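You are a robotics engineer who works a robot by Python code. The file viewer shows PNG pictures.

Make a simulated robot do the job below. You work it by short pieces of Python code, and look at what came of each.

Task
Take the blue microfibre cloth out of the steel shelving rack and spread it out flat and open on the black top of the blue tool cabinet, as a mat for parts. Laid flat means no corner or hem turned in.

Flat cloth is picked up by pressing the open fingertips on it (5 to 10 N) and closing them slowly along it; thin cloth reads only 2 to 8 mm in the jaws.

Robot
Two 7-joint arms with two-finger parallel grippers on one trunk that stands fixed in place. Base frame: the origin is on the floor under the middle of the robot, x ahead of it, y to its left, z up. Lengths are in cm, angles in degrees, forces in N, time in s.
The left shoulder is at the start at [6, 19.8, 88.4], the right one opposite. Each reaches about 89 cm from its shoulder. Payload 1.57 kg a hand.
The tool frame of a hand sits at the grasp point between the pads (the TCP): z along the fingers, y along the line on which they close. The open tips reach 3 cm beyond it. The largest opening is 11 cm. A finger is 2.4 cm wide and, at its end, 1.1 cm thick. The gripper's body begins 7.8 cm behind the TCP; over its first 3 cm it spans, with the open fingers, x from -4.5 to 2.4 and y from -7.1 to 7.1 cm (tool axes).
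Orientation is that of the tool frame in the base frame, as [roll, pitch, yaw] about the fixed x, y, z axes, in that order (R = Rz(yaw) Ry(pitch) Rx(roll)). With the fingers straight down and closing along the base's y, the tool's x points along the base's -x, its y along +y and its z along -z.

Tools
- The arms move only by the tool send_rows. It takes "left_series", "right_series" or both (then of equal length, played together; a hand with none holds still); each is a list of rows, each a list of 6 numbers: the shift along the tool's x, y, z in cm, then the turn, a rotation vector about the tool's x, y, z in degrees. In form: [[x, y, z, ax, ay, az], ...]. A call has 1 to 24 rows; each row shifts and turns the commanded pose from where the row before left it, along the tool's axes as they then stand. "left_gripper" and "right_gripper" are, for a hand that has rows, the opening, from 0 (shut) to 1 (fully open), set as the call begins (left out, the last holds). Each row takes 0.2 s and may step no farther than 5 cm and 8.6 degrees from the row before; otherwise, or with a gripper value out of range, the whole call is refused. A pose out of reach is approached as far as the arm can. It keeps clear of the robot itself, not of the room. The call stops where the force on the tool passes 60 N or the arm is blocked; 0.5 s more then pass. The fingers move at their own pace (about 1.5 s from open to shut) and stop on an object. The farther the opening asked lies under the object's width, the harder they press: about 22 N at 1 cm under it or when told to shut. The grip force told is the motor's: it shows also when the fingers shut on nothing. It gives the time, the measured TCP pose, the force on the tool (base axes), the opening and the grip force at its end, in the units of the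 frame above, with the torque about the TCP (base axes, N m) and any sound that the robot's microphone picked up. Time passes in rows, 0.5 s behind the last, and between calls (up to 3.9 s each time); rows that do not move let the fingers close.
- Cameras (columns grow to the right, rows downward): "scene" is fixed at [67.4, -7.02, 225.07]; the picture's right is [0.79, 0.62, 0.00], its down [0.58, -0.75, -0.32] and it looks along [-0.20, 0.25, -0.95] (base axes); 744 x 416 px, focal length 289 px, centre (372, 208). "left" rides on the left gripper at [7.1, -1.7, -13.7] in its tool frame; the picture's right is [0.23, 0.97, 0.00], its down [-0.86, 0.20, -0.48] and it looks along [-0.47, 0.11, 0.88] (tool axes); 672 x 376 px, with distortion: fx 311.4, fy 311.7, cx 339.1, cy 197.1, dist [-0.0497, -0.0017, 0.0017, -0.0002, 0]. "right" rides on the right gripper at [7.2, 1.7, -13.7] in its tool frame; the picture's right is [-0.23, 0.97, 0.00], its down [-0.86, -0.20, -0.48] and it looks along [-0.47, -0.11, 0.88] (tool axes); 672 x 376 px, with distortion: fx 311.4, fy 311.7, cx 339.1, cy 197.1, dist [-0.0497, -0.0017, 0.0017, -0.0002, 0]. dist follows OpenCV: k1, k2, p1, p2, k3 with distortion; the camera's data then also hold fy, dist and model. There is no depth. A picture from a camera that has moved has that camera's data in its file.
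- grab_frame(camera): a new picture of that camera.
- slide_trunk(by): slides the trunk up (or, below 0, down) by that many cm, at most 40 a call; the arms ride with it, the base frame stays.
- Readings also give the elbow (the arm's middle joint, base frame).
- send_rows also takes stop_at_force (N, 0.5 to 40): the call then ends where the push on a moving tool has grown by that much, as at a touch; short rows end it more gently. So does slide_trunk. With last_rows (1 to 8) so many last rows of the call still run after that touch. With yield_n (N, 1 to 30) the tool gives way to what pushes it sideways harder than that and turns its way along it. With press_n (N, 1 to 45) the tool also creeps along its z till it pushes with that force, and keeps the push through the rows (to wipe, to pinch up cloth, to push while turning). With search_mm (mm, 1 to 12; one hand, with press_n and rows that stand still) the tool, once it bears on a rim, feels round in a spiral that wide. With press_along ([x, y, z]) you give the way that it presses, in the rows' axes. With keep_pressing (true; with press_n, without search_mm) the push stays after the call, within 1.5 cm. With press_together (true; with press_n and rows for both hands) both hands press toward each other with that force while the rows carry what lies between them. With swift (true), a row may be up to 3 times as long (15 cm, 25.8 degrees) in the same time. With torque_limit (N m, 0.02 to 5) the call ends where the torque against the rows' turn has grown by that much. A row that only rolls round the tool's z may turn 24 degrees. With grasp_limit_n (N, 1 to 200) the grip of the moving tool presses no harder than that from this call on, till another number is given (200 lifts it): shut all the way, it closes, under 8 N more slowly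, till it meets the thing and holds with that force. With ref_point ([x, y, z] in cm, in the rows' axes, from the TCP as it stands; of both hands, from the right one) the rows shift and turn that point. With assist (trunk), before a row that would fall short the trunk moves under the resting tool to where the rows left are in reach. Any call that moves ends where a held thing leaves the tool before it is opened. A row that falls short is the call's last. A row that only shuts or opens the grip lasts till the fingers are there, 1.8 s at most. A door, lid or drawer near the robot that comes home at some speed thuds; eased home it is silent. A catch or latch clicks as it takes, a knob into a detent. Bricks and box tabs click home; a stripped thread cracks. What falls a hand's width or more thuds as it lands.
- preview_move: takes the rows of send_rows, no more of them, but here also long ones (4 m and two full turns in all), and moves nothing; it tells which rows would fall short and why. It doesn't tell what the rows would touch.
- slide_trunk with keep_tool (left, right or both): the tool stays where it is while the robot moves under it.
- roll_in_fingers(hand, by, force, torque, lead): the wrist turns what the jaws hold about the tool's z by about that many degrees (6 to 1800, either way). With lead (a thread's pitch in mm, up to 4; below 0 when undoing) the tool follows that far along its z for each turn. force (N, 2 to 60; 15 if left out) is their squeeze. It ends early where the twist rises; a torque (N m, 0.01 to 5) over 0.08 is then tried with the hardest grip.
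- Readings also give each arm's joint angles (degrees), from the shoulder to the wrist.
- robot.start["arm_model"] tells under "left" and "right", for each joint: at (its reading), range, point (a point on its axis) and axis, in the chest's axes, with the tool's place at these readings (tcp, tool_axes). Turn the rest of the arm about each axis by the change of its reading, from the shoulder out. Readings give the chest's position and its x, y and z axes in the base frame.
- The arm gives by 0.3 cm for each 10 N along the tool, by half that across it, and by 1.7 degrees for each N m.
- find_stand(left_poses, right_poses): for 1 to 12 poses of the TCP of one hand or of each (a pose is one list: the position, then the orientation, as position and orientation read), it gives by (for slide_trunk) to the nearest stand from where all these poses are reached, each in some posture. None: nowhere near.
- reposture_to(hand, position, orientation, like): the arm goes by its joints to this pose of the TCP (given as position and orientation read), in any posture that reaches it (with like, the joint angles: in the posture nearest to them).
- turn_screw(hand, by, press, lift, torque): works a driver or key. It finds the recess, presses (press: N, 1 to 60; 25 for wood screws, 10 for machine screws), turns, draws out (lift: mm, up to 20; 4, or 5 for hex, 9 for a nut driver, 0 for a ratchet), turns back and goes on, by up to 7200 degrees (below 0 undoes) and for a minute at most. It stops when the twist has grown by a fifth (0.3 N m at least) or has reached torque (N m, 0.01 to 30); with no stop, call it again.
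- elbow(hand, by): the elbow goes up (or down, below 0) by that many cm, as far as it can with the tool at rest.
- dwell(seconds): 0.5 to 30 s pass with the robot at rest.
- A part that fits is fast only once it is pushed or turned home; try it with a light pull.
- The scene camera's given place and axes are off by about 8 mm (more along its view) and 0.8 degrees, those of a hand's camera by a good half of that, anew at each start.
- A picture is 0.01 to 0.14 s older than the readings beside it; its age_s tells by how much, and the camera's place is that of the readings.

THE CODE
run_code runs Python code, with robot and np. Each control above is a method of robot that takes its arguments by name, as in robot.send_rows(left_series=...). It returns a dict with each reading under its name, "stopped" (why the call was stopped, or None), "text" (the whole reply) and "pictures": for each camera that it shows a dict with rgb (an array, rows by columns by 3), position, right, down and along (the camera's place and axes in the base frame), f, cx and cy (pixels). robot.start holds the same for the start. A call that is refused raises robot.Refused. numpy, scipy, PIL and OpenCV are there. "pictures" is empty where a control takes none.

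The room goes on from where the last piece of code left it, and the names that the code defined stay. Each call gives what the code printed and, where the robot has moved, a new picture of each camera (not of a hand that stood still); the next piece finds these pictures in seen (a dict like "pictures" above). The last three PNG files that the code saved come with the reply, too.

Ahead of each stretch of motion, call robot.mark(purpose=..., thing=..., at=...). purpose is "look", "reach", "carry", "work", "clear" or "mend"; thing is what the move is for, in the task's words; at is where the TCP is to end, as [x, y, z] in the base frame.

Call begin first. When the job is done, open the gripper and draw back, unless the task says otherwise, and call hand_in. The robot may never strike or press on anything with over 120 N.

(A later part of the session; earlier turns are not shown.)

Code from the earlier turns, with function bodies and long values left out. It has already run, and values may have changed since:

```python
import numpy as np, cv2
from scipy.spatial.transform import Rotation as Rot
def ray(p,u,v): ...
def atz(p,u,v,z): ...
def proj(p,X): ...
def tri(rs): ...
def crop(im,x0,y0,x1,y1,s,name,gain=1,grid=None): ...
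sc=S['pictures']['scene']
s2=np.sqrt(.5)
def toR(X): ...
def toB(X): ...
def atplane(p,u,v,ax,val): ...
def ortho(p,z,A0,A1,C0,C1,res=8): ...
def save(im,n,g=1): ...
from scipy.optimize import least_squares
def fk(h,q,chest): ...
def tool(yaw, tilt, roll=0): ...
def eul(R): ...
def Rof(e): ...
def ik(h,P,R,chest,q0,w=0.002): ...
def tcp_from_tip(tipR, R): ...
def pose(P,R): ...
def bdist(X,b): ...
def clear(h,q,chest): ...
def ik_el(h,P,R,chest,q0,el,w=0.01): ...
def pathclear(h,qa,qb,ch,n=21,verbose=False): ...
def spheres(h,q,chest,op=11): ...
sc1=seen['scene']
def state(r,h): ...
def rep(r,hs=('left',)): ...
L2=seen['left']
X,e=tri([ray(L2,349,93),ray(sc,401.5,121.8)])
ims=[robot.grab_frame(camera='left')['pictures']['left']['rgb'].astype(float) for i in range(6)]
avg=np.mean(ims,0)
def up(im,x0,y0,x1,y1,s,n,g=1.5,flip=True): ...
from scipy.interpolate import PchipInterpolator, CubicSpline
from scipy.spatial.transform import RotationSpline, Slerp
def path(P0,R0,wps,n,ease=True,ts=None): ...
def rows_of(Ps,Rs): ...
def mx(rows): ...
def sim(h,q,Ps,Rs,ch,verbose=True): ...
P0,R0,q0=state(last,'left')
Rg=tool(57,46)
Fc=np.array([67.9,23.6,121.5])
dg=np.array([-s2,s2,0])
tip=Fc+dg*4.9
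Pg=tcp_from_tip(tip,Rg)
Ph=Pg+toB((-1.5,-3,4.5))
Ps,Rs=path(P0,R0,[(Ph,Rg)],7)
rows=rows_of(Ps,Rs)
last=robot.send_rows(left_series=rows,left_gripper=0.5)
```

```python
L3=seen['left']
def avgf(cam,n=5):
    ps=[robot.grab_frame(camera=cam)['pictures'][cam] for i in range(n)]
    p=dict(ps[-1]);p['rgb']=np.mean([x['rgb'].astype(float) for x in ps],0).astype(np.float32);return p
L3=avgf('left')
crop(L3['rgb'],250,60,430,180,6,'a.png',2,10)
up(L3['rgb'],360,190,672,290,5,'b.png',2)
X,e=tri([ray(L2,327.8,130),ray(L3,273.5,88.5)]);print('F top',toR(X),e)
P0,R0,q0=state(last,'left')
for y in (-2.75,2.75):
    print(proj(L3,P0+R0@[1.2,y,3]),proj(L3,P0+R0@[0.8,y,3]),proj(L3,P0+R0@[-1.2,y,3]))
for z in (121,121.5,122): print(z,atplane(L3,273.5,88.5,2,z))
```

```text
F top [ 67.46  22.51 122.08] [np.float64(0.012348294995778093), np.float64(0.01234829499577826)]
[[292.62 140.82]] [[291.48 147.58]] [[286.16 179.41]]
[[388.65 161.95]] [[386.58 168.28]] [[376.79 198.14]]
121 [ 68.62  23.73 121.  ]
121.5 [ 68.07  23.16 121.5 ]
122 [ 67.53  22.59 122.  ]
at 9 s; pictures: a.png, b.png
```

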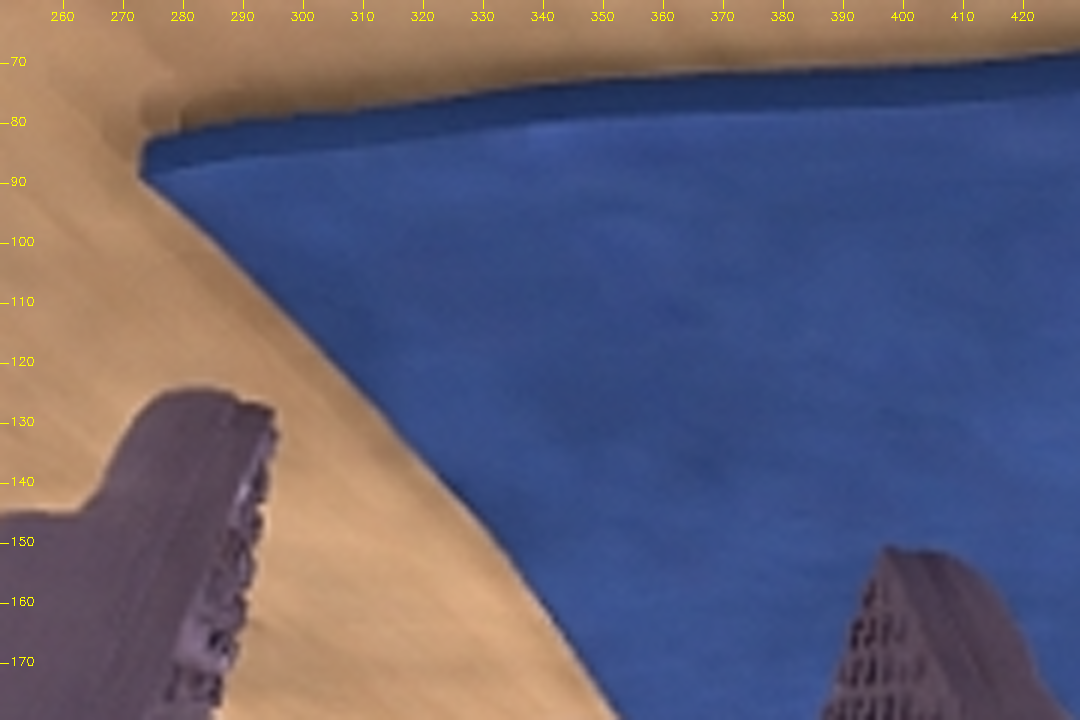

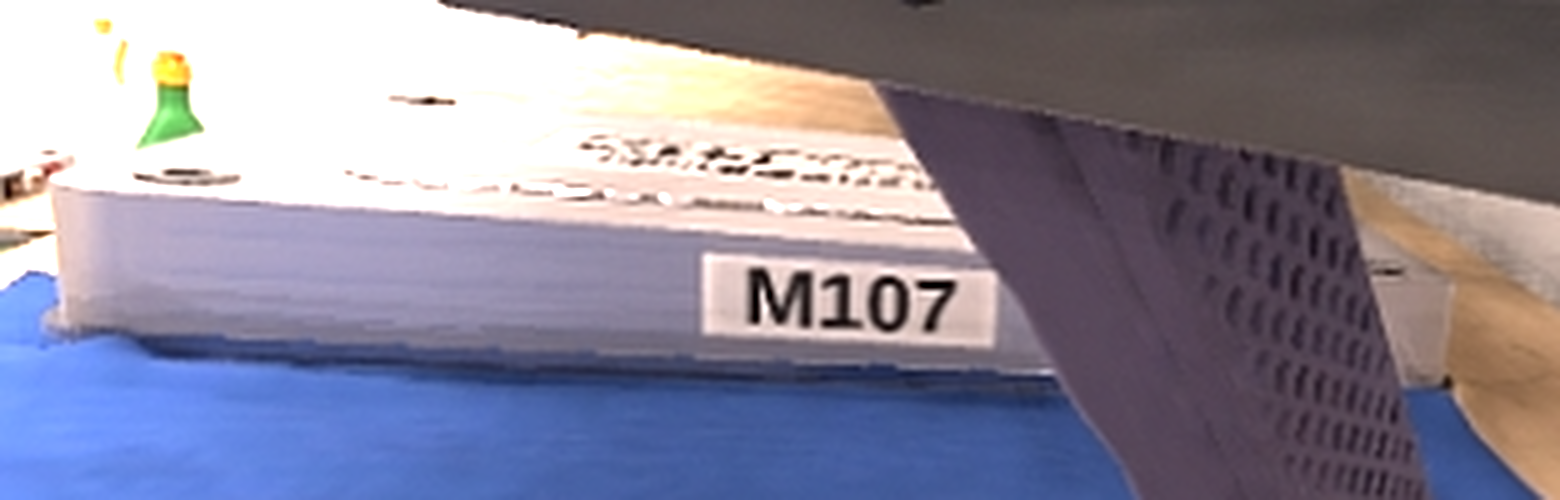

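```python
P0,R0,q0=state(last,'left')
Pg=toB((63.65,25.9,121.9))-Rg@np.array([0.8,0,2.7])
Ps,Rs=path(P0,R0,[(Pg+toB((-.2,-.4,2.5)),Rg),(Pg+[0,0,0.9],Rg)],5);rows=rows_of(Ps,Rs);print(mx(rows),toR(Pg))
last=robot.send_rows(left_series=rows);rep(last)
def down(R): return [float(x) for x in R.T@np.array([0,0,-1.])]
Z=[0.]*6
last=robot.send_rows(left_series=[Z]*5,press_n=7,press_along=down(Rg));rep(last);print(last['text'])
```

```text
(np.float64(1.0), np.float64(0.2)) [ 62.89  24.74 124.35]
left TCP [ 63.01  24.7  125.54] z [ 0.4   0.61 -0.69] y [-0.84  0.55 -0.  ] elbow [ 20.7    2.62 143.51] [105.3 -33.5  47.2 104.3 -25.   51.   59.2] F [0.7, -0.1, 4.5] op 5.5 0.1 [(0.4, 'shelf', 'fing'), (5.2, 'postF', 'fore'), (5.4, 'postB', 'fing')]
stopped None chest 113.4 t 10.6
left TCP [ 63.    24.69 125.5 ] z [ 0.4   0.61 -0.68] y [-0.84  0.55 -0.  ] elbow [ 20.39   2.59 143.61] [105.4 -33.7  47.3 104.5 -25.1  50.7  59.4] F [0.4, 0.8, 6.4] op 5.5 0.3 [(0.4, 'shelf', 'fing'), (5.3, 'postF', 'fore'), (5.4, 'postB', 'fing')]
stopped None chest 113.39 t 11.7
t: 11.7
left_position: [27.09, 62.01, 125.5]
left_orientation: [-179.8, 46.8, -78.2]
left_ft_force: [0.4, 0.8, 6.4]
left_mean force: [0.16, -0.87, 6.52]
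left_wrist_torque: [0.1, 0.02, 0.01]
left_opening: 5.5
left_finger_force: 0.3
left_joint angles: [105.4, -33.7, 47.3, 104.5, -25.1, 50.7, 59.4]
left_elbow: [12.59, 16.25, 143.61]
right_position: [43.39, -19.87, 115.74]
right_orientation: [-180.0, -0.1, 180.0]
right_ft_force: [-0.5, -0.8, 0.5]
right_mean force: [-0.17, -0.08, 0.11]
right_wrist_torque: [-0.01, -0.04, -0.01]
right_opening: 11.0
right_finger_force: 0.0
right_joint angles: [-9.2, 2.9, 4.8, 102.5, -20.0, 80.3, 18.4]
right_elbow: [11.06, -29.53, 142.47]
left joints allow a turn about the tool's z of: [250.0, -140.0]
trunk travel left (down, up): [-58.2, 0.8]
chest position: [0.09, -0.1, 113.39]
chest axes: [[1.0, 0.0, -0.0008], [0.0, 1.0, 0.0003], [0.0008, -0.0003, 1.0]]
at 12 s; pictures: scene, left
```

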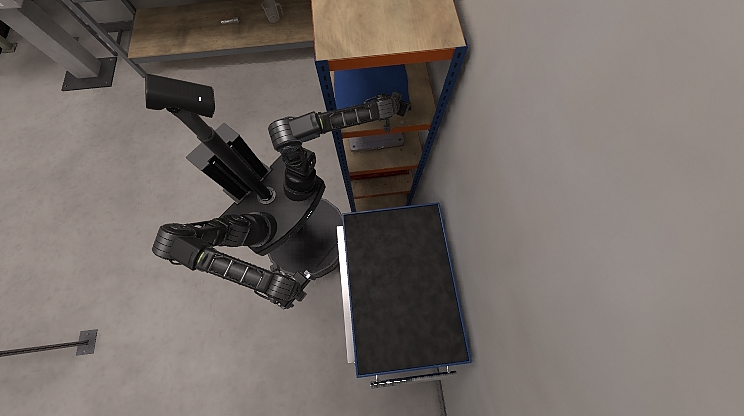

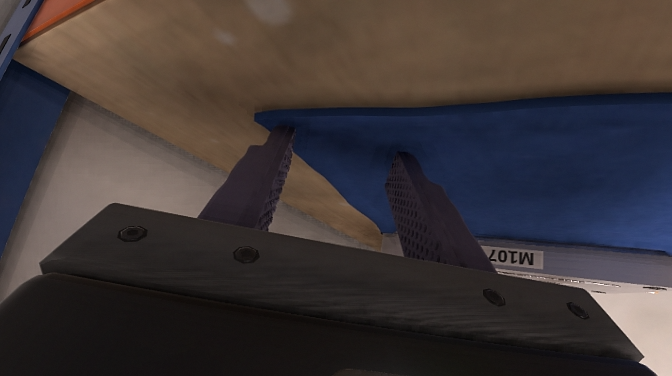

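```python
L4=seen['left']
robot.mark(purpose='work',thing='blue microfibre cloth',at=last['left_position'])
last=robot.send_rows(left_series=[Z]*10,left_gripper=0,grasp_limit_n=7,press_n=7,press_along=down(Rg));rep(last);print(last['text'][:400])
p=avgf('left',3);up(p['rgb'],200,60,500,260,4,'a.png',2.2)
```

```text
left TCP [ 62.81  24.93 125.37] z [ 0.4   0.61 -0.69] y [-0.84  0.55 -0.01] elbow [ 20.44   2.8  143.43] [105.2 -33.6  47.1 104.5 -25.1  50.7  59.6] F [-0.4, 0.3, 7.1] op 0.6 6.9 [(0.4, 'shelf', 'fing'), (5.2, 'postF', 'fore'), (5.4, 'postB', 'fing')]
stopped None chest 113.39 t 17.8
t: 17.8
left_position: [26.79, 62.04, 125.37]
left_orientation: [-179.5, 46.5, -77.7]
left_ft_force: [-0.4, 0.3, 7.1]
left_mean force: [-0.94, 0.64, 7.11]
left_wrist_torque: [0.12, 0.09, 0.02]
left_opening: 0.6
left_finger_force: 6.9
left_joint angles: [105.2, -33.6, 47.1, 104.5, -25.1, 50.7, 59.6]
left_elbow: [12.47, 16.43, 143.43]
right_position: [43.37, -19.85, 115.76]
right_orientation: [-180.
at 18 s; pictures: scene, left, a.png
```

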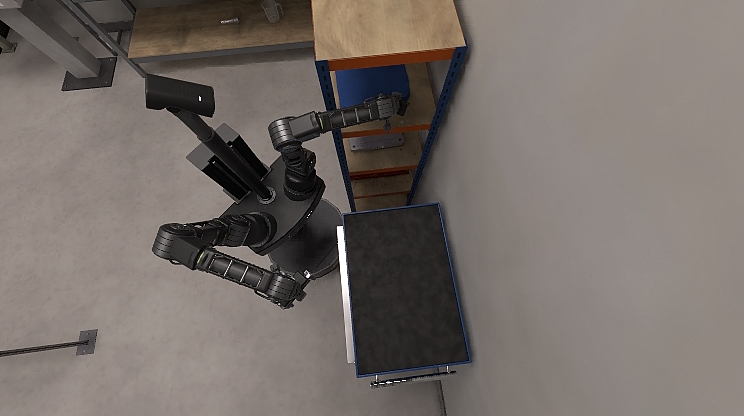

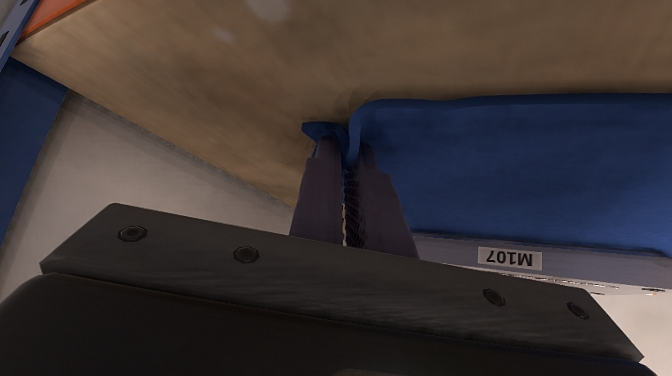

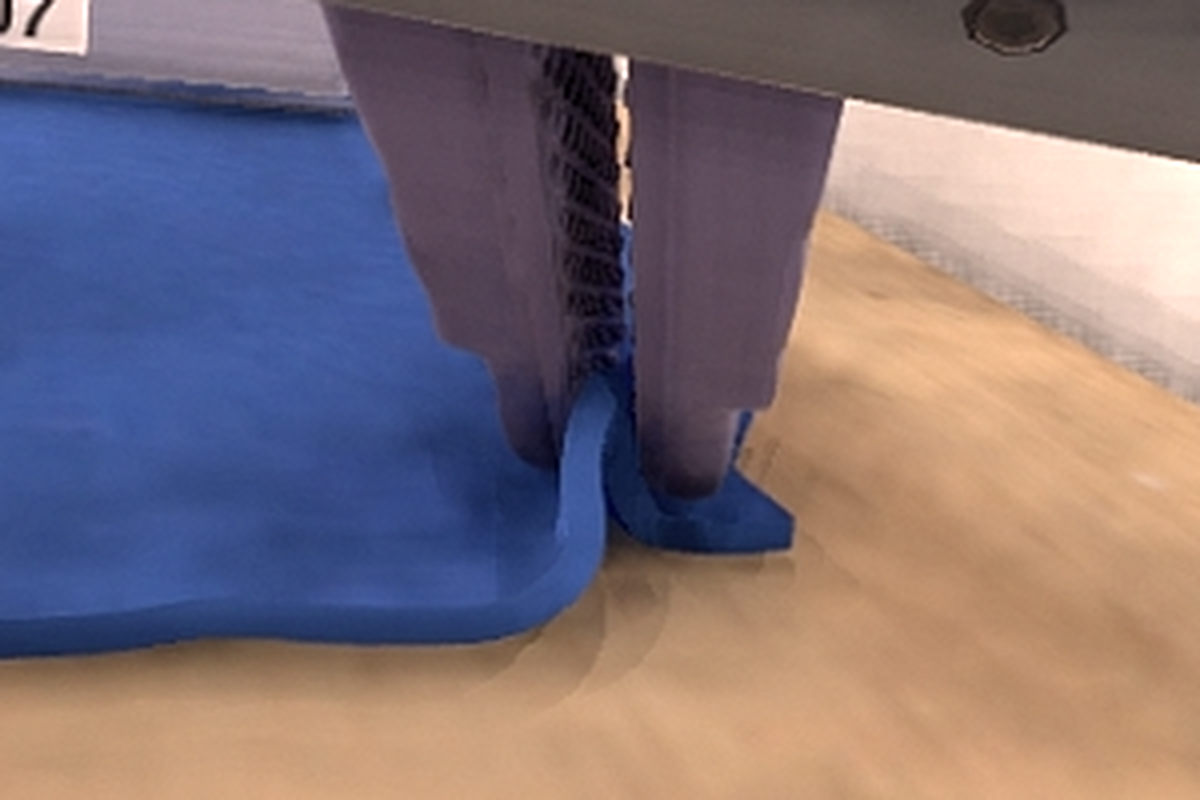

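```python
L5=p
P0,R0,q0=state(last,'left')
Pt=P0+toB((0.5,-6,2.5))
Ps,Rs=path(P0,R0,[(P0+toB((0,-1,1.5)),R0),(Pt,R0)],8);rows=[Z]*2+rows_of(Ps,Rs)+[Z]*2;print(mx(rows))
robot.mark(purpose='carry',thing='blue microfibre cloth',at=[float(x) for x in Pt])
last=robot.send_rows(left_series=rows,left_gripper=0,grasp_limit_n=200,stop_at_force=6);rep(last);print(last['text'][:400])
L6=avgf('left',3);up(L6['rgb'],200,40,672,300,3,'a.png',2)
```

```text
(np.float64(1.1), np.float64(0.0))
left TCP [ 63.    23.36 126.95] z [ 0.39  0.61 -0.69] y [-0.84  0.54  0.  ] elbow [ 20.32   2.49 143.34] [104.8 -33.5  48.5 101.1 -24.6  55.3  59.3] F [-3.1, 2.3, -0.1] op 0.5 21.7 [(2.0, 'shelf', 'fing'), (5.0, 'postB', 'fing'), (6.1, 'postF', 'fore')]
stopped stopped in row 7 (left hand): the force on the tool changed by as much as was asked; the commanded pose now lies on the row's line, as far along as the tool got chest 113.39 t 20.2
t: 20.2
left_position: [28.03, 61.06, 126.95]
left_orientation: [179.7, 46.1, -78.1]
left_ft_force: [-3.1, 2.3, -0.1]
left_wrist_torque: [0.06, 0.14, 0.03]
left_opening: 0.5
left_finger_force: 21.7
left_joint angles: [104.8, -33.5, 48.5, 101.1, -24.6, 55.3, 59.3]
left_elbow: [12.61, 16.13, 143.34]
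right_position: [43.37, -19.82, 115.75]
right_orientation: [-180.0, -0.1, 180.0]
right_ft_force: [0.4
at 20 s; pictures: scene, left, a.png
```

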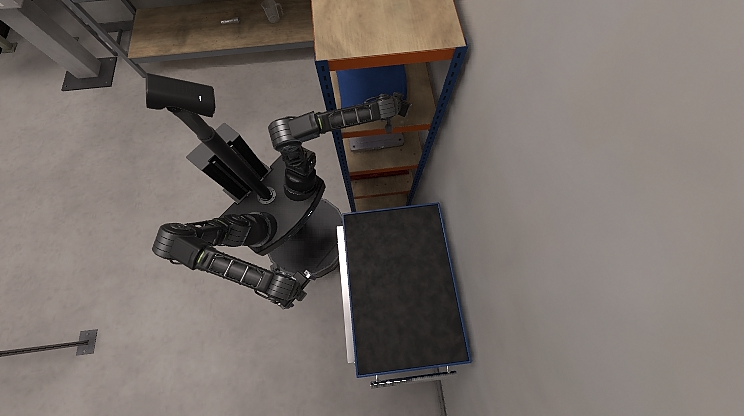

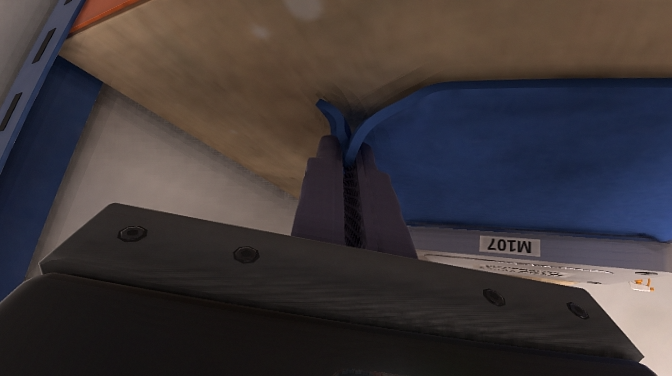

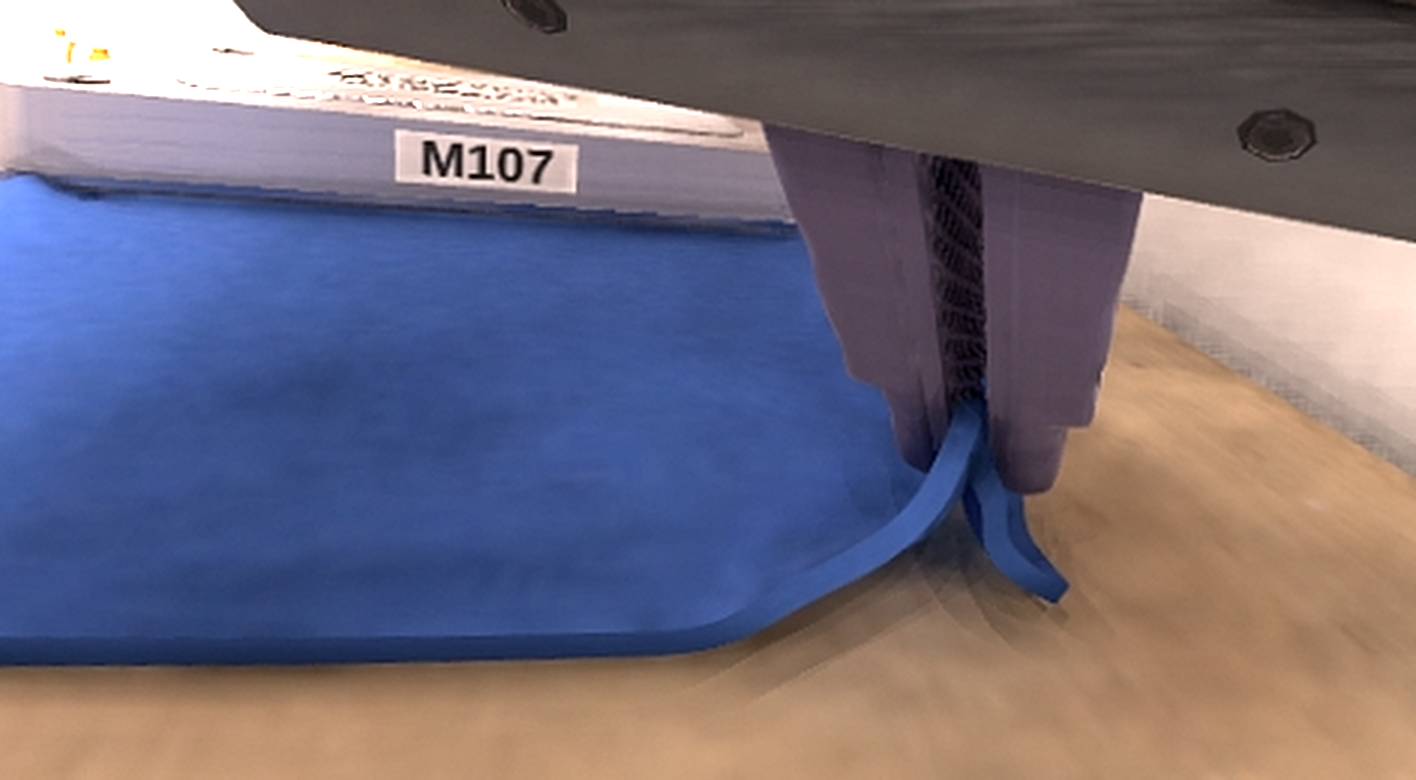

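```python
def label(p):
    g=p['rgb'].astype(np.float32)
    return g
for n,p in (('L3',L3),('L5',L5),('L6',L6)):
    print(n,toR(p['position']))
def face(p,C,A0=30,A1=75,z0=118,z1=130,res=28):
    a=np.arange(A0,A1,1/res);z=np.arange(z1,z0,-1/res)
    AA,ZZ=np.meshgrid(a,z)
    X=toB(np.stack([AA.ravel(),np.full(AA.size,C),ZZ.ravel()],1))
    uv=proj(p,X).reshape(*AA.shape,2).astype(np.float32)
    im=np.ascontiguousarray(cv2.remap(p['rgb'].astype(np.float32),uv[...,0],uv[...,1],cv2.INTER_CUBIC))
    for A in range(A0,A1,5):
        x=int((A-A0)*res);cv2.line(im,(x,0),(x,im.shape[0]),(120,120,0));cv2.putText(im,str(A),(x+2,20),0,.5,(255,255,0))
    for zz in range(z0,z1,2):
        y=int((z1-zz)*res);cv2.line(im,(0,y),(20,y),(255,255,0));cv2.putText(im,str(zz),(22,y+4),0,.5,(255,255,0))
    return im
save(np.vstack([face(p,48.5) for p in (L2,L3,L5,L6)]),'a.png',1.7)
save(np.hstack([ortho(p,122.5,30,80,10,60,14) for p in (sc1,seen['scene'])]),'b.png',1.7)
```

```text
L3 [ 55.38   9.94 133.12]
L5 [ 56.22  11.65 129.54]
L6 [ 56.33  10.1  131.23]
at 20 s; pictures: a.png, b.png
```

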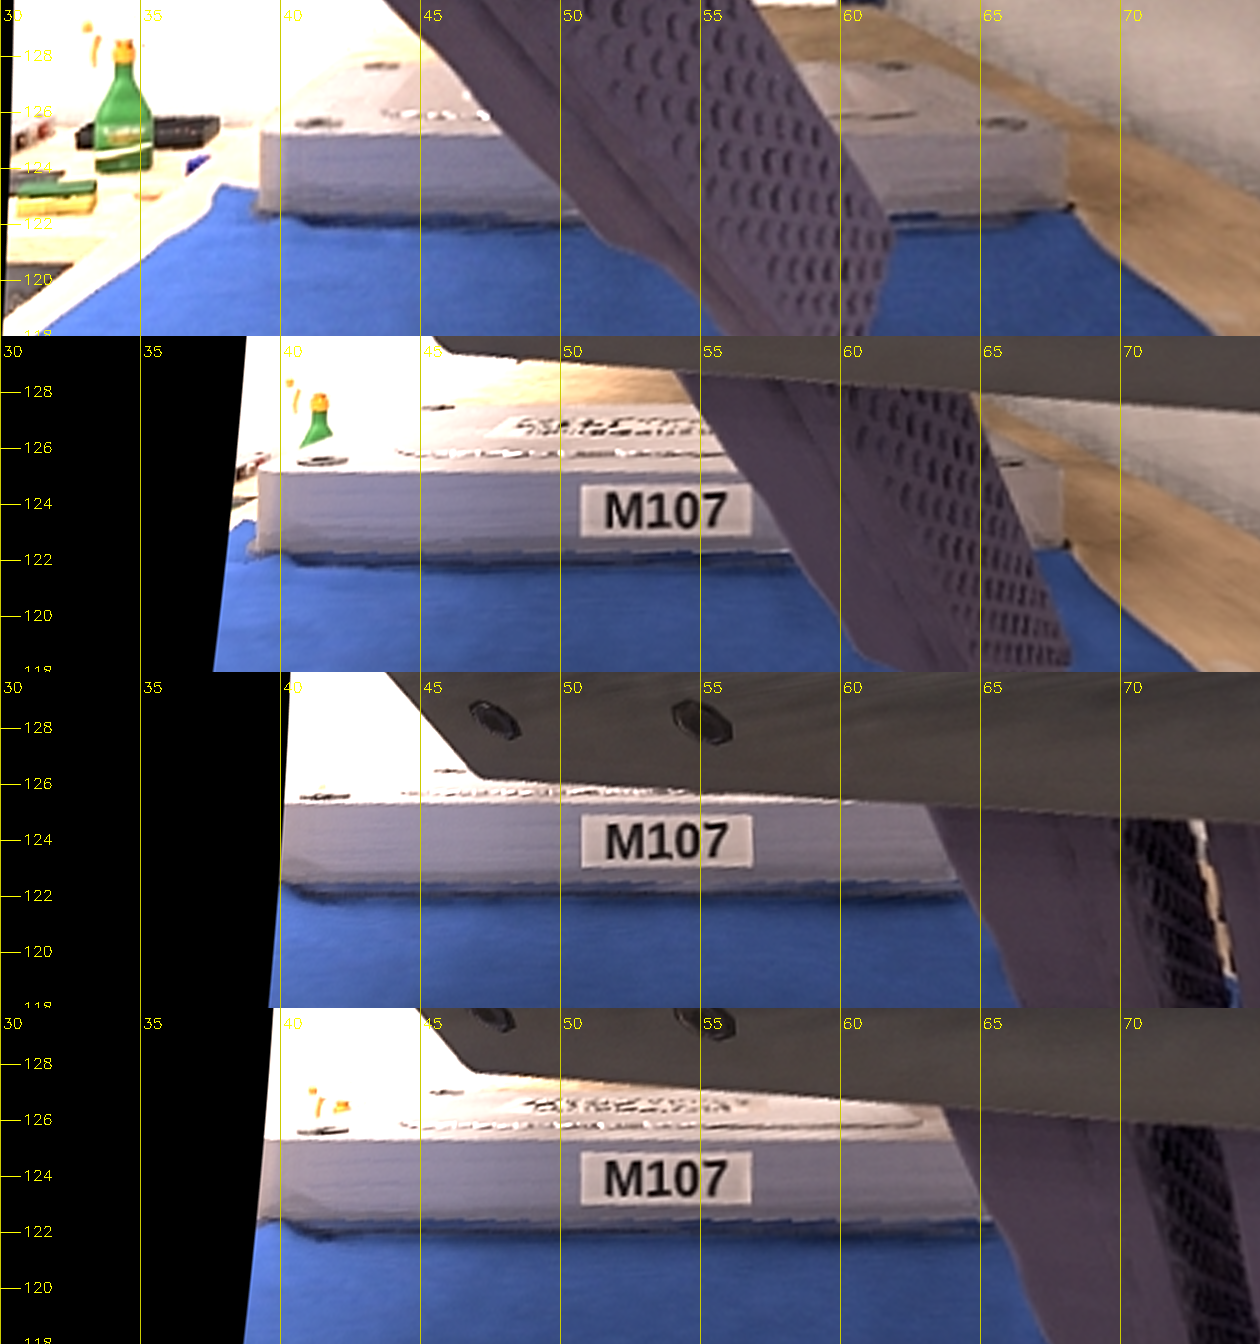

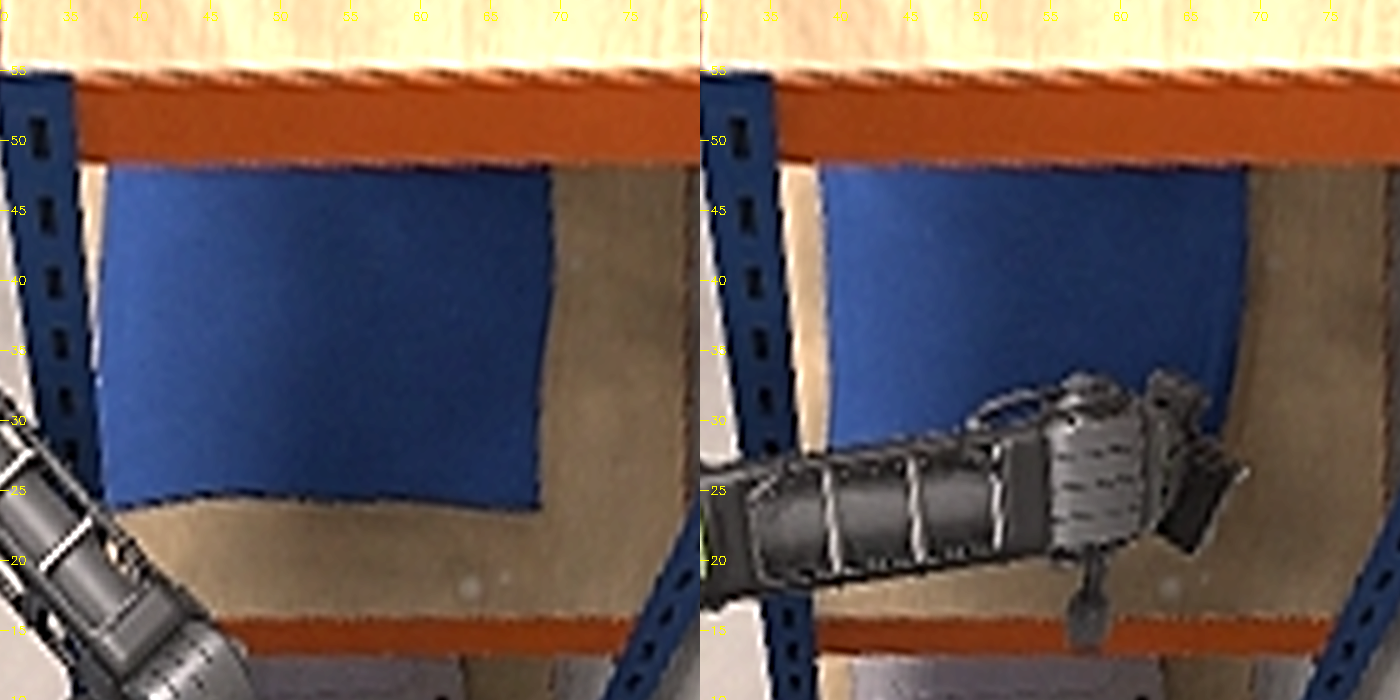

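```python
P0,R0,q0=state(last,'left')
Pt=P0+toB((0,-4,0))
Ps,Rs=path(P0,R0,[(Pt,R0)],12,ease=False);rows=rows_of(Ps,Rs)+[Z]*2;print(mx(rows))
robot.mark(purpose='carry',thing='blue microfibre cloth',at=[float(x) for x in Pt])
last=robot.send_rows(left_series=rows,stop_at_force=9);rep(last);print(last['text'][:400])
L7=avgf('left',3);up(L7['rgb'],200,40,672,300,3,'a.png',2)
save(np.vstack([face(p,48.5) for p in (L6,L7)]),'b.png',1.7)
```

```text
(np.float64(0.3), np.float64(0.0))
left TCP [ 62.76  19.74 126.84] z [ 0.39  0.61 -0.69] y [-0.84  0.54  0.01] elbow [ 19.98   1.41 143.28] [105.7 -35.6  53.5 100.7 -24.2  58.4  62.9] F [-8.3, 5.2, -0.2] op 0.5 22.2 [(1.6, 'shelf', 'fing'), (5.0, 'postB', 'fing'), (8.5, 'postF', 'elbow')]
stopped None chest 113.24 t 23.2
t: 23.2
left_position: [30.42, 58.34, 126.84]
left_orientation: [179.4, 46.3, -78.1]
left_ft_force: [-8.3, 5.2, -0.2]
left_mean force: [-8.81, 5.44, -1.21]
left_wrist_torque: [0.14, 0.23, 0.08]
left_opening: 0.5
left_finger_force: 22.2
left_joint angles: [105.7, -35.6, 53.5, 100.7, -24.2, 58.4, 62.9]
left_elbow: [13.13, 15.13, 143.28]
right_position: [43.27, -19.76, 115.75]
right_orientation: [-17
at 23 s; pictures: scene, left, a.png, b.png
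```

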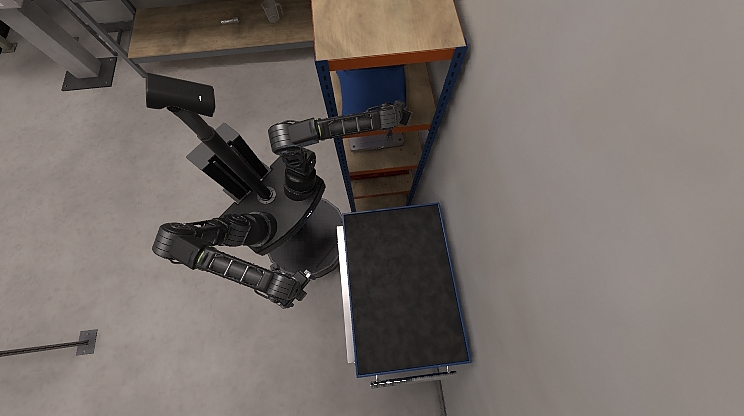

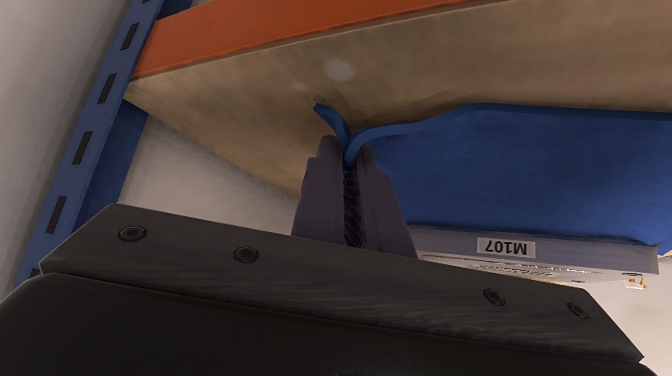

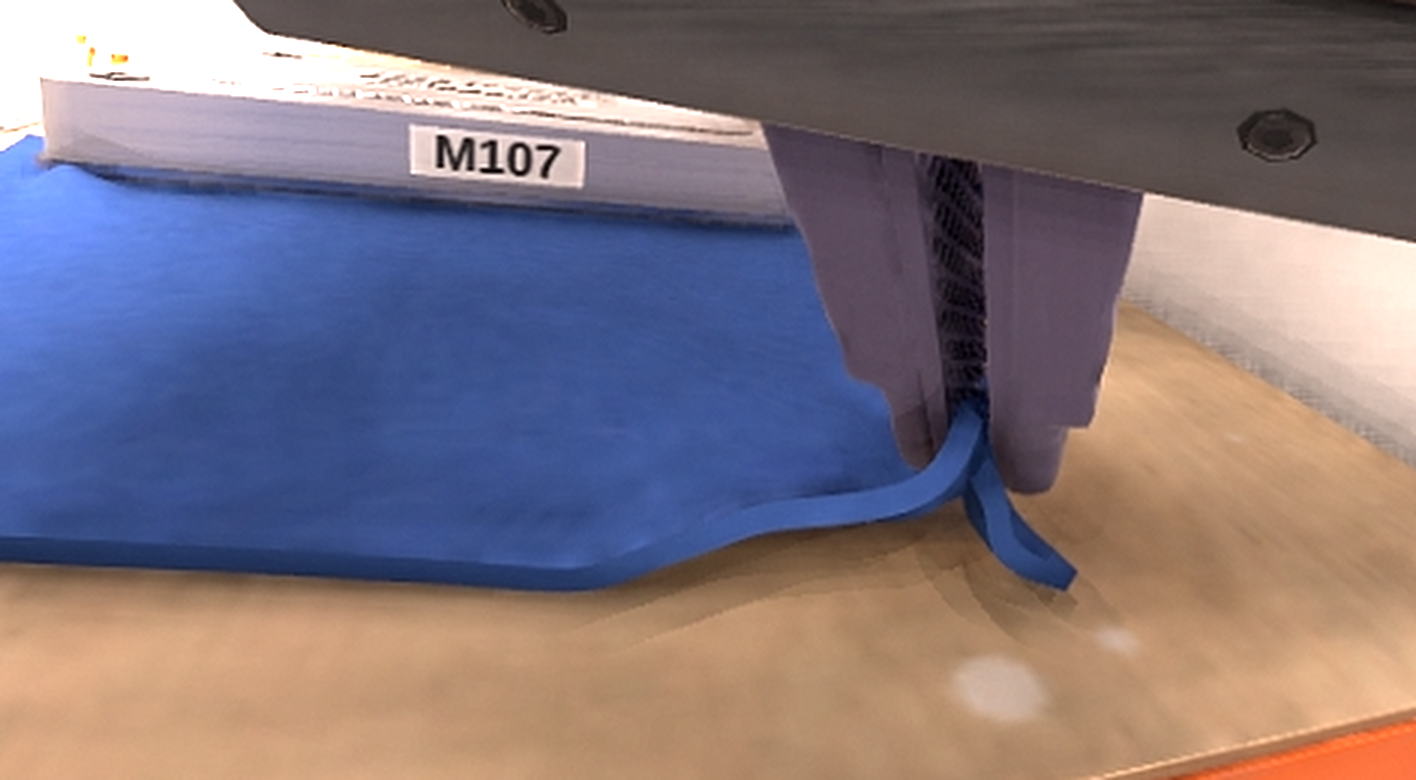

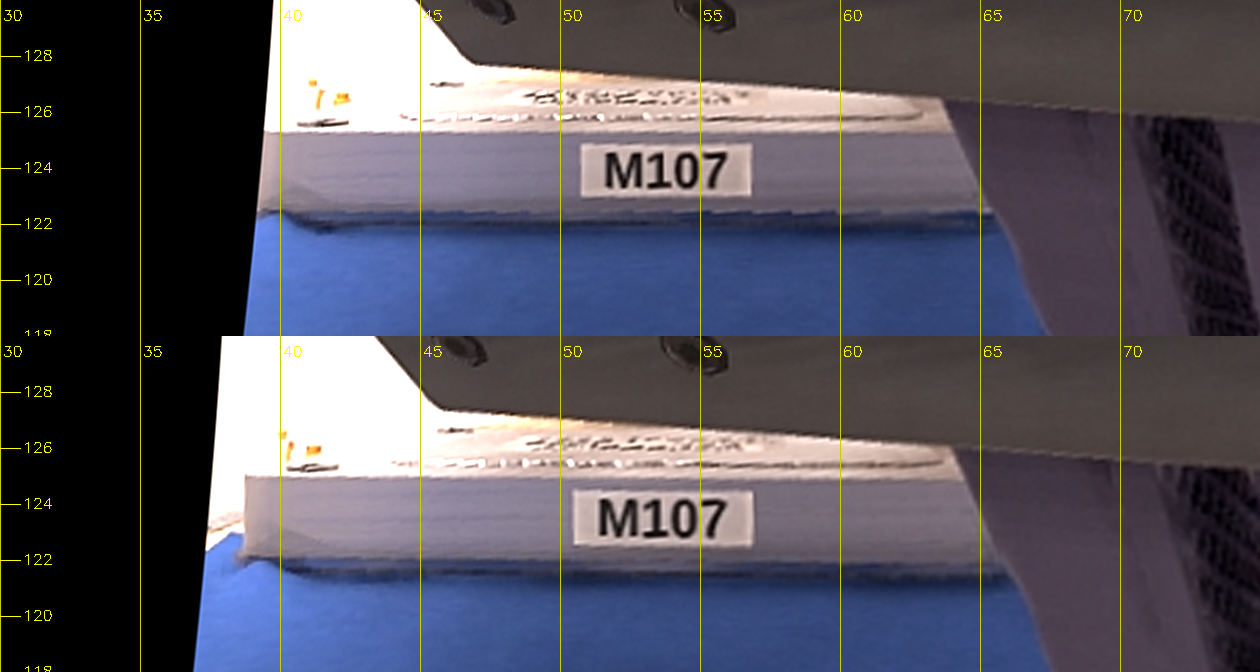

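```python
def corners(p,box):
    x0,y0,x1,y1=box;g=p['rgb'][y0:y1,x0:x1].astype(np.float32)
    return g
for n,p,b in (('L3',L3,(465,212,545,248)),('L6',L6,(470,226,550,262)),('L7',L7,(465,228,545,264))):
    crop(p['rgb'].clip(0,255).astype(np.uint8),*b,12,n+'.png',1.8,10)
from PIL import Image as I
save(np.vstack([np.array(I.open(n+'.png')) for n in ('L3','L6','L7')]),'a.png')
TIP=np.array([0.8,0,2.4])
def tp(tipR,R): return toB(tipR)-R@TIP
P0,R0,q0=state(last,'left');print('tip now',toR(P0+R0@TIP))
W=[((61,28,133),tool(62,63)),((58,37,141),tool(68,85)),((58,39,150),tool(70,100)),((63,30,150),tool(66,98))]
wps=[(tp(t,R),R) for t,R in W]
Ps,Rs=path(P0,R0,wps,16,ease=False);rows=rows_of(Ps,Rs);print(mx(rows))
sim('left',q0,Ps,Rs,113.3)
print(robot.preview_move(left_series=rows)['text'])
```

```text
tip now [ 63.39  20.75 124.6 ]
(np.float64(4.1), np.float64(5.6))
[ 62.  21. 129.] [105. -38.  50. 101. -26.  57.  62.] 0.0 [ 19.   0. 143.] [(4.1, 'shelf', 'fing'), (5.7, 'postB', 'fing')]
[ 61.  23. 131.] [105. -40.  48. 102. -28.  55.  62.] 0.0 [ 19.  -1. 143.] [(6.3, 'shelf', 'fing'), (6.4, 'postB', 'fing')]
[ 61.  25. 133.] [106. -42.  45. 103. -30.  53.  63.] 0.0 [ 18.  -1. 142.] [(7.4, 'postB', 'fing'), (7.8, 'top', 'wrist')]
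[ 60.  26. 135.] [107. -44.  43. 104. -32.  50.  63.] 0.0 [ 18.  -2. 142.] [(7.0, 'top', 'wrist'), (7.7, 'postF', 'fore')]
[ 59.  28. 136.] [108. -46.  41. 105. -34.  47.  64.] 0.0 [ 18.  -3. 142.] [(6.3, 'top', 'wrist'), (7.0, 'postF', 'fore')]
[ 59.  30. 138.] [111. -48.  40. 106. -36.  43.  66.] 0.0 [ 18.  -4. 141.] [(5.9, 'top', 'wrist'), (6.2, 'postF', 'fore')]
[ 58.  32. 139.] [113. -49.  38. 108. -39.  38.  68.] 0.0 [ 19.  -5. 141.] [(5.3, 'postF', 'fore'), (5.8, 'top', 'wrist')]
[ 57.  34. 140.] [118. -51.  37. 109. -41.  34.  70.] 0.0 [ 20.  -6. 140.] [(4.7, 'postF', 'fore'), (5.9, 'top', 'wrist')]
[ 57.  35. 142.] [123. -53.  37. 110. -44.  29.  74.] 0.0 [ 21.  -8. 139.] [(4.7, 'postF', 'fore'), (6.0, 'top', 'wrist')]
[ 57.  36. 145.] [128. -55.  37. 108. -46.  26.  77.] 0.0 [ 23.  -8. 138.] [(4.8, 'postF', 'fore'), (5.1, 'top', 'wrist')]
[ 57.  36. 148.] [128. -53.  37. 105. -57.  27.  86.] 0.0 [ 23.  -7. 139.] [(2.8, 'top', 'body'), (4.6, 'postF', 'fore')]
[ 57.  37. 150.] [128. -52.  36. 104. -66.  27.  92.] 0.0 [ 24.  -7. 139.] [(1.5, 'top', 'body'), (4.4, 'postF', 'fore')]
[ 57.  36. 150.] [128. -52.  37. 105. -69.  27.  96.] 0.0 [ 24.  -7. 139.] [(1.6, 'top', 'body'), (4.7, 'postF', 'fore')]
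[ 58.  34. 150.] [126. -52.  39. 104. -67.  29.  94.] 0.0 [ 23.  -7. 139.] [(1.5, 'top', 'body'), (6.0, 'postF', 'fore')]
[ 60.  31. 150.] [123. -51.  42. 101. -64.  34.  90.] 0.0 [ 22.  -7. 139.] [(1.2, 'top', 'body'), (8.1, 'postF', 'fore')]
[ 62.  28. 150.] [122. -51.  46.  97. -61.  40.  87.] 0.0 [ 22.  -7. 139.] [(1.0, 'top', 'body'), (7.6, 'postB', 'fing')]
every row is in reach
at 23 s; pictures: scene, L6.png, L7.png, a.png
```

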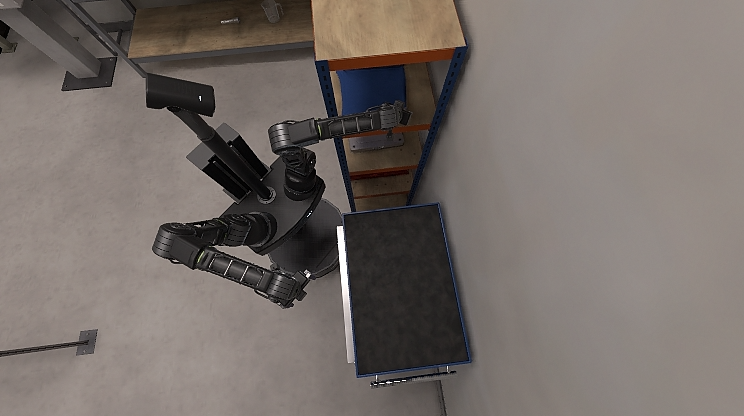

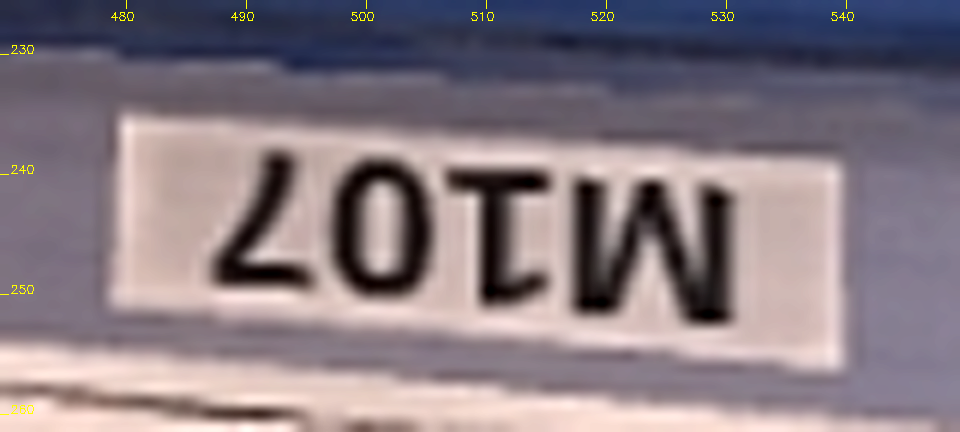

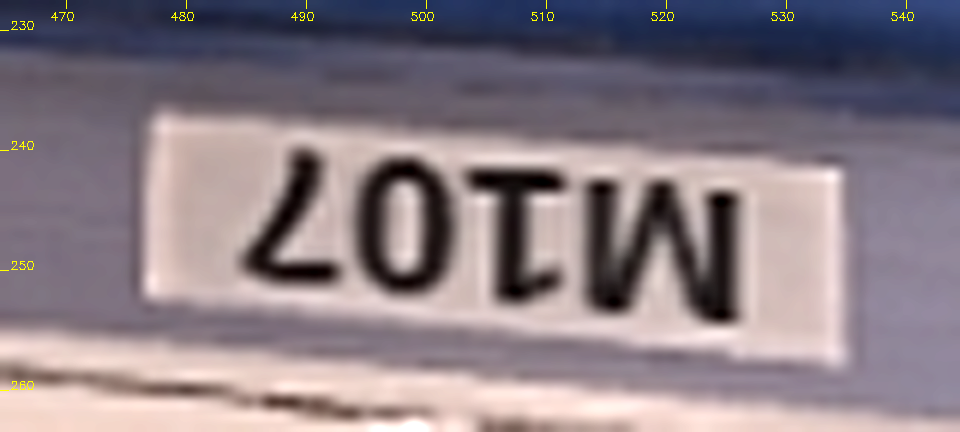

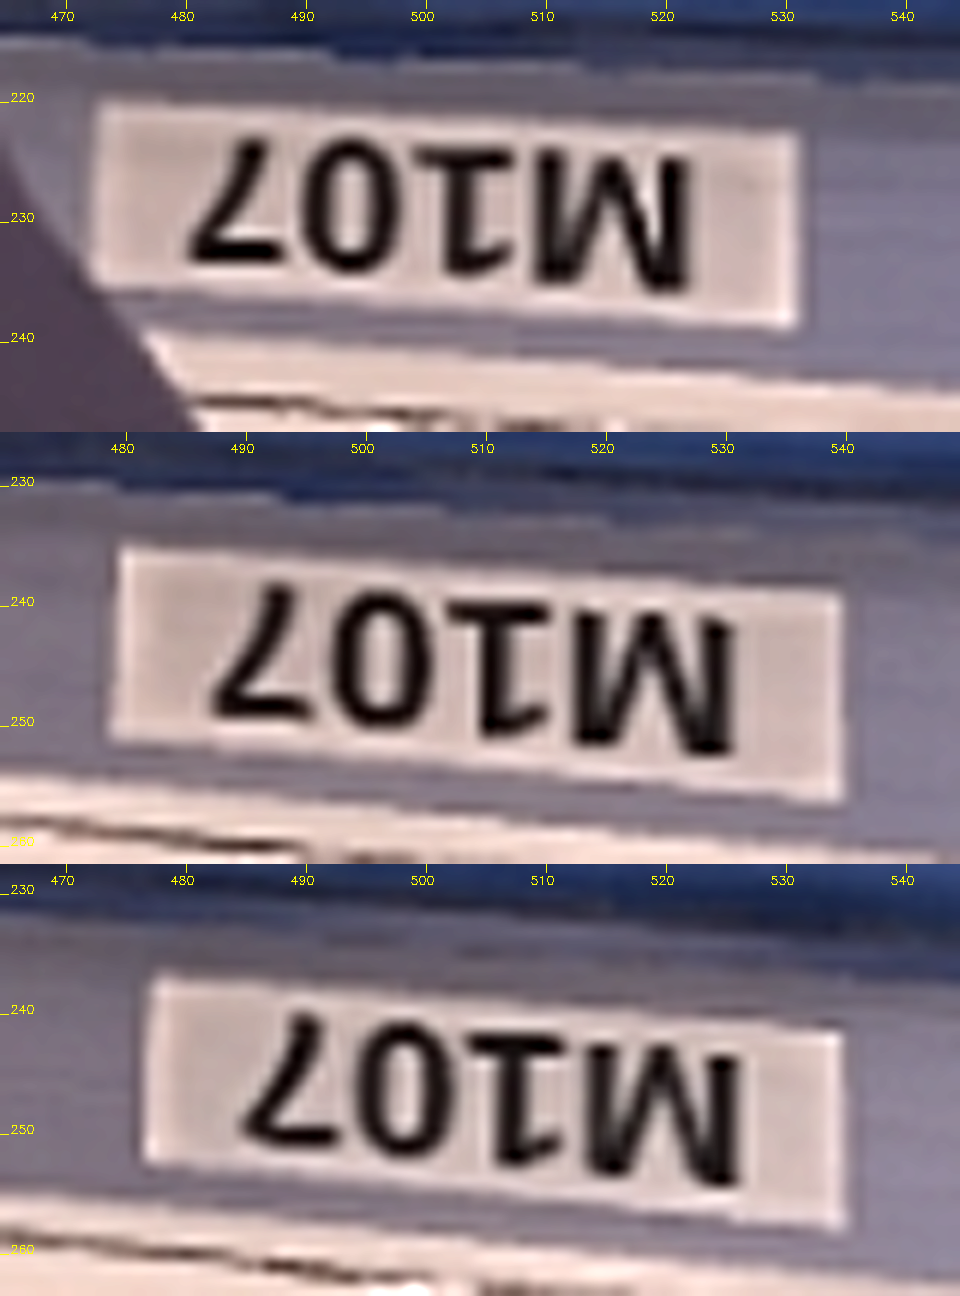

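```python
lab={'L3':(L3,[(472.7,219.8),(531,222.5),(531,239),(472,235.4)]),'L6':(L6,[(479.4,235),(539.7,239),(539.8,256.5),(478.5,251.1)]),'L7':(L7,[(477.2,236.7),(534.8,241.5),(535,258),(476.4,252.4)])}
ref=np.array([atplane(L3,*q,1,48.5) for q in lab['L3'][1]]);print(ref)
def boxfit(p,uv,ref=ref):
    c=ref.mean(0)
    def f(x):
        X=(ref-c)@Rot.from_euler('z',x[3],degrees=True).as_matrix().T+c+x[:3]
        return np.r_[(proj(p,toB(X))-np.array(uv)).ravel(),x[2]*3]
    r=least_squares(f,np.zeros(4));return r.x,np.abs(r.fun).max()
for n,(p,uv) in lab.items():print(n,boxfit(p,uv))
print('spot',atplane(L2,349,93,2,122.1),atplane(L6,303,3,2,122.1),atplane(L7,339.5,70.5,2,122.1))
print('shelf corner',atplane(L3,72,38,2,122.1),atplane(L6,60,54,2,122.1),atplane(L7,124,98,2,122.1))
save(np.hstack([ortho(p,122.5,30,80,10,60,14) for p in (sc1,seen['scene'])]),'b.png',2)
```

```text
[[ 56.82  48.5  122.87]
 [ 50.72  48.5  122.84]
 [ 50.73  48.5  124.7 ]
 [ 56.82  48.5  124.76]]
L3 (array([ 0.  , -0.  , -0.  , -0.01]), np.float64(0.0025436695426202427))
L6 (array([ 0.01, -0.06,  0.16, -1.  ]), np.float64(0.4769772915374372))
L7 (array([ 0.02, -2.25,  0.12, -3.89]), np.float64(0.34829121035326527))
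spot [ 62.16  16.31 122.1 ] [ 62.2   16.58 122.1 ] [ 62.25  16.54 122.1 ]
shelf corner [ 76.9  15.3 122.1] [ 76.61  15.15 122.1 ] [ 76.91  15.71 122.1 ]
at 23 s; pictures: b.png
```

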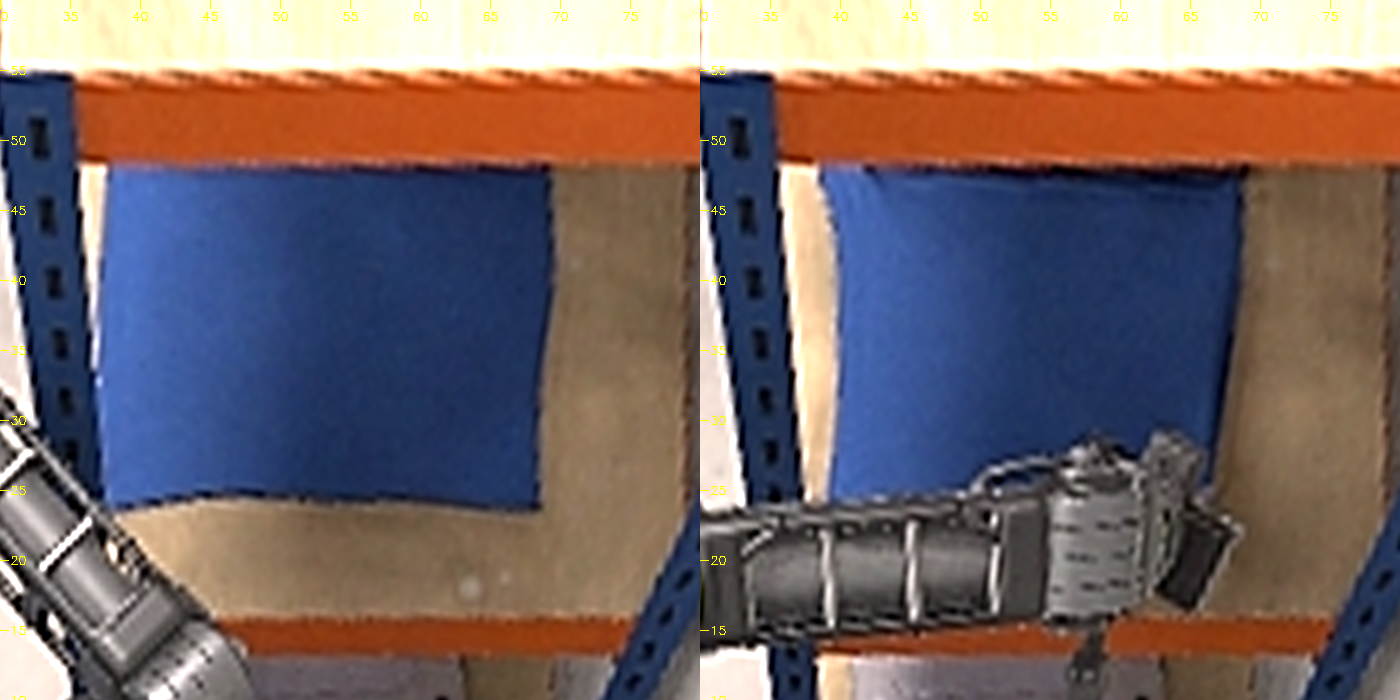

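```python
P0,R0,q0=state(last,'left')
W=[((62.5,24.5,127),tool(58,51)),((61.5,30,134),tool(63,66)),((60,38,141),tool(68,86))]
wps=[(tp(t,R),R) for t,R in W]
Ps,Rs=path(P0,R0,wps,12);rows=rows_of(Ps,Rs);print(mx(rows))
sim('left',q0,Ps,Rs,113.3)
print([round(float(np.linalg.norm(toR(P+R@TIP)-[67,45.5,122.3])),1) for P,R in zip(Ps,Rs)])
print(robot.preview_move(left_series=rows)['text'])
robot.mark(purpose='work',thing='blue microfibre cloth',at=[float(x) for x in Ps[-1]])
last=robot.send_rows(left_series=rows+[Z]*2);rep(last);print(last['left_mean force'])
```

```text
(np.float64(2.3), np.float64(4.7))
[ 62.  21. 127.] [105. -36.  51. 101. -25.  57.  62.] 0.0 [ 20.   1. 143.] [(2.4, 'shelf', 'fing'), (5.4, 'postB', 'fing')]
[ 62.  22. 128.] [104. -37.  48. 102. -25.  55.  61.] 0.0 [ 19.   1. 143.] [(3.4, 'shelf', 'fing'), (5.8, 'postB', 'fing')]
[ 62.  24. 130.] [104. -38.  46. 103. -27.  53.  60.] 0.0 [ 19.   1. 143.] [(4.9, 'shelf', 'fing'), (6.4, 'postB', 'fing')]
[ 61.  25. 132.] [105. -40.  45. 103. -28.  52.  61.] 0.0 [ 18.  -0. 143.] [(6.8, 'shelf', 'fing'), (6.9, 'postF', 'fore')]
[ 61.  27. 133.] [107. -42.  44. 103. -30.  50.  62.] 0.0 [ 19.  -1. 142.] [(7.0, 'top', 'wrist'), (7.1, 'postF', 'fore')]
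[ 61.  28. 135.] [109. -44.  44. 103. -33.  48.  64.] 0.0 [ 19.  -2. 142.] [(6.6, 'top', 'wrist'), (7.2, 'postF', 'fore')]
[ 60.  29. 137.] [112. -45.  43. 104. -35.  45.  65.] 0.0 [ 19.  -3. 141.] [(6.3, 'top', 'wrist'), (7.1, 'postF', 'fore')]
[ 60.  31. 138.] [115. -47.  42. 104. -37.  42.  67.] 0.0 [ 20.  -4. 141.] [(6.0, 'top', 'wrist'), (6.7, 'postF', 'fore')]
[ 60.  32. 139.] [118. -48.  41. 105. -39.  38.  69.] 0.0 [ 21.  -5. 140.] [(5.9, 'top', 'wrist'), (6.3, 'postF', 'fore')]
[ 60.  34. 141.] [122. -50.  41. 106. -41.  34.  72.] 0.0 [ 22.  -6. 140.] [(5.9, 'postF', 'fore'), (6.0, 'top', 'wrist')]
[ 59.  35. 141.] [125. -51.  40. 107. -43.  30.  74.] 0.0 [ 23.  -7. 139.] [(5.5, 'postF', 'fore'), (6.2, 'top', 'wrist')]
[ 59.  36. 142.] [128. -52.  40. 107. -44.  28.  76.] 0.0 [ 24.  -7. 139.] [(5.3, 'postF', 'fore'), (6.4, 'top', 'wrist')]
[25.1, 24.2, 22.9, 21.5, 20.7, 20.4, 20.2, 20.1, 20.2, 20.4, 20.8, 21.1, 21.3]
every row is in reach
left TCP [ 59.33  35.28 141.85] z [ 0.39  0.92 -0.08] y [-0.92  0.39 -0.01] elbow [ 21.62  -4.7  140.48] [120.8 -47.7  40.3 106.9 -53.9  32.5  82.7] F [-0.1, -0.2, -0.4] op 0.47 21.7 [(4.8, 'postF', 'fore'), (6.3, 'top', 'wrist'), (10.8, 'shelf', 'cam')]
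stopped None chest 113.29 t 26.1
[-0.38, 0.81, -0.57]
at 26 s; pictures: scene, left
```

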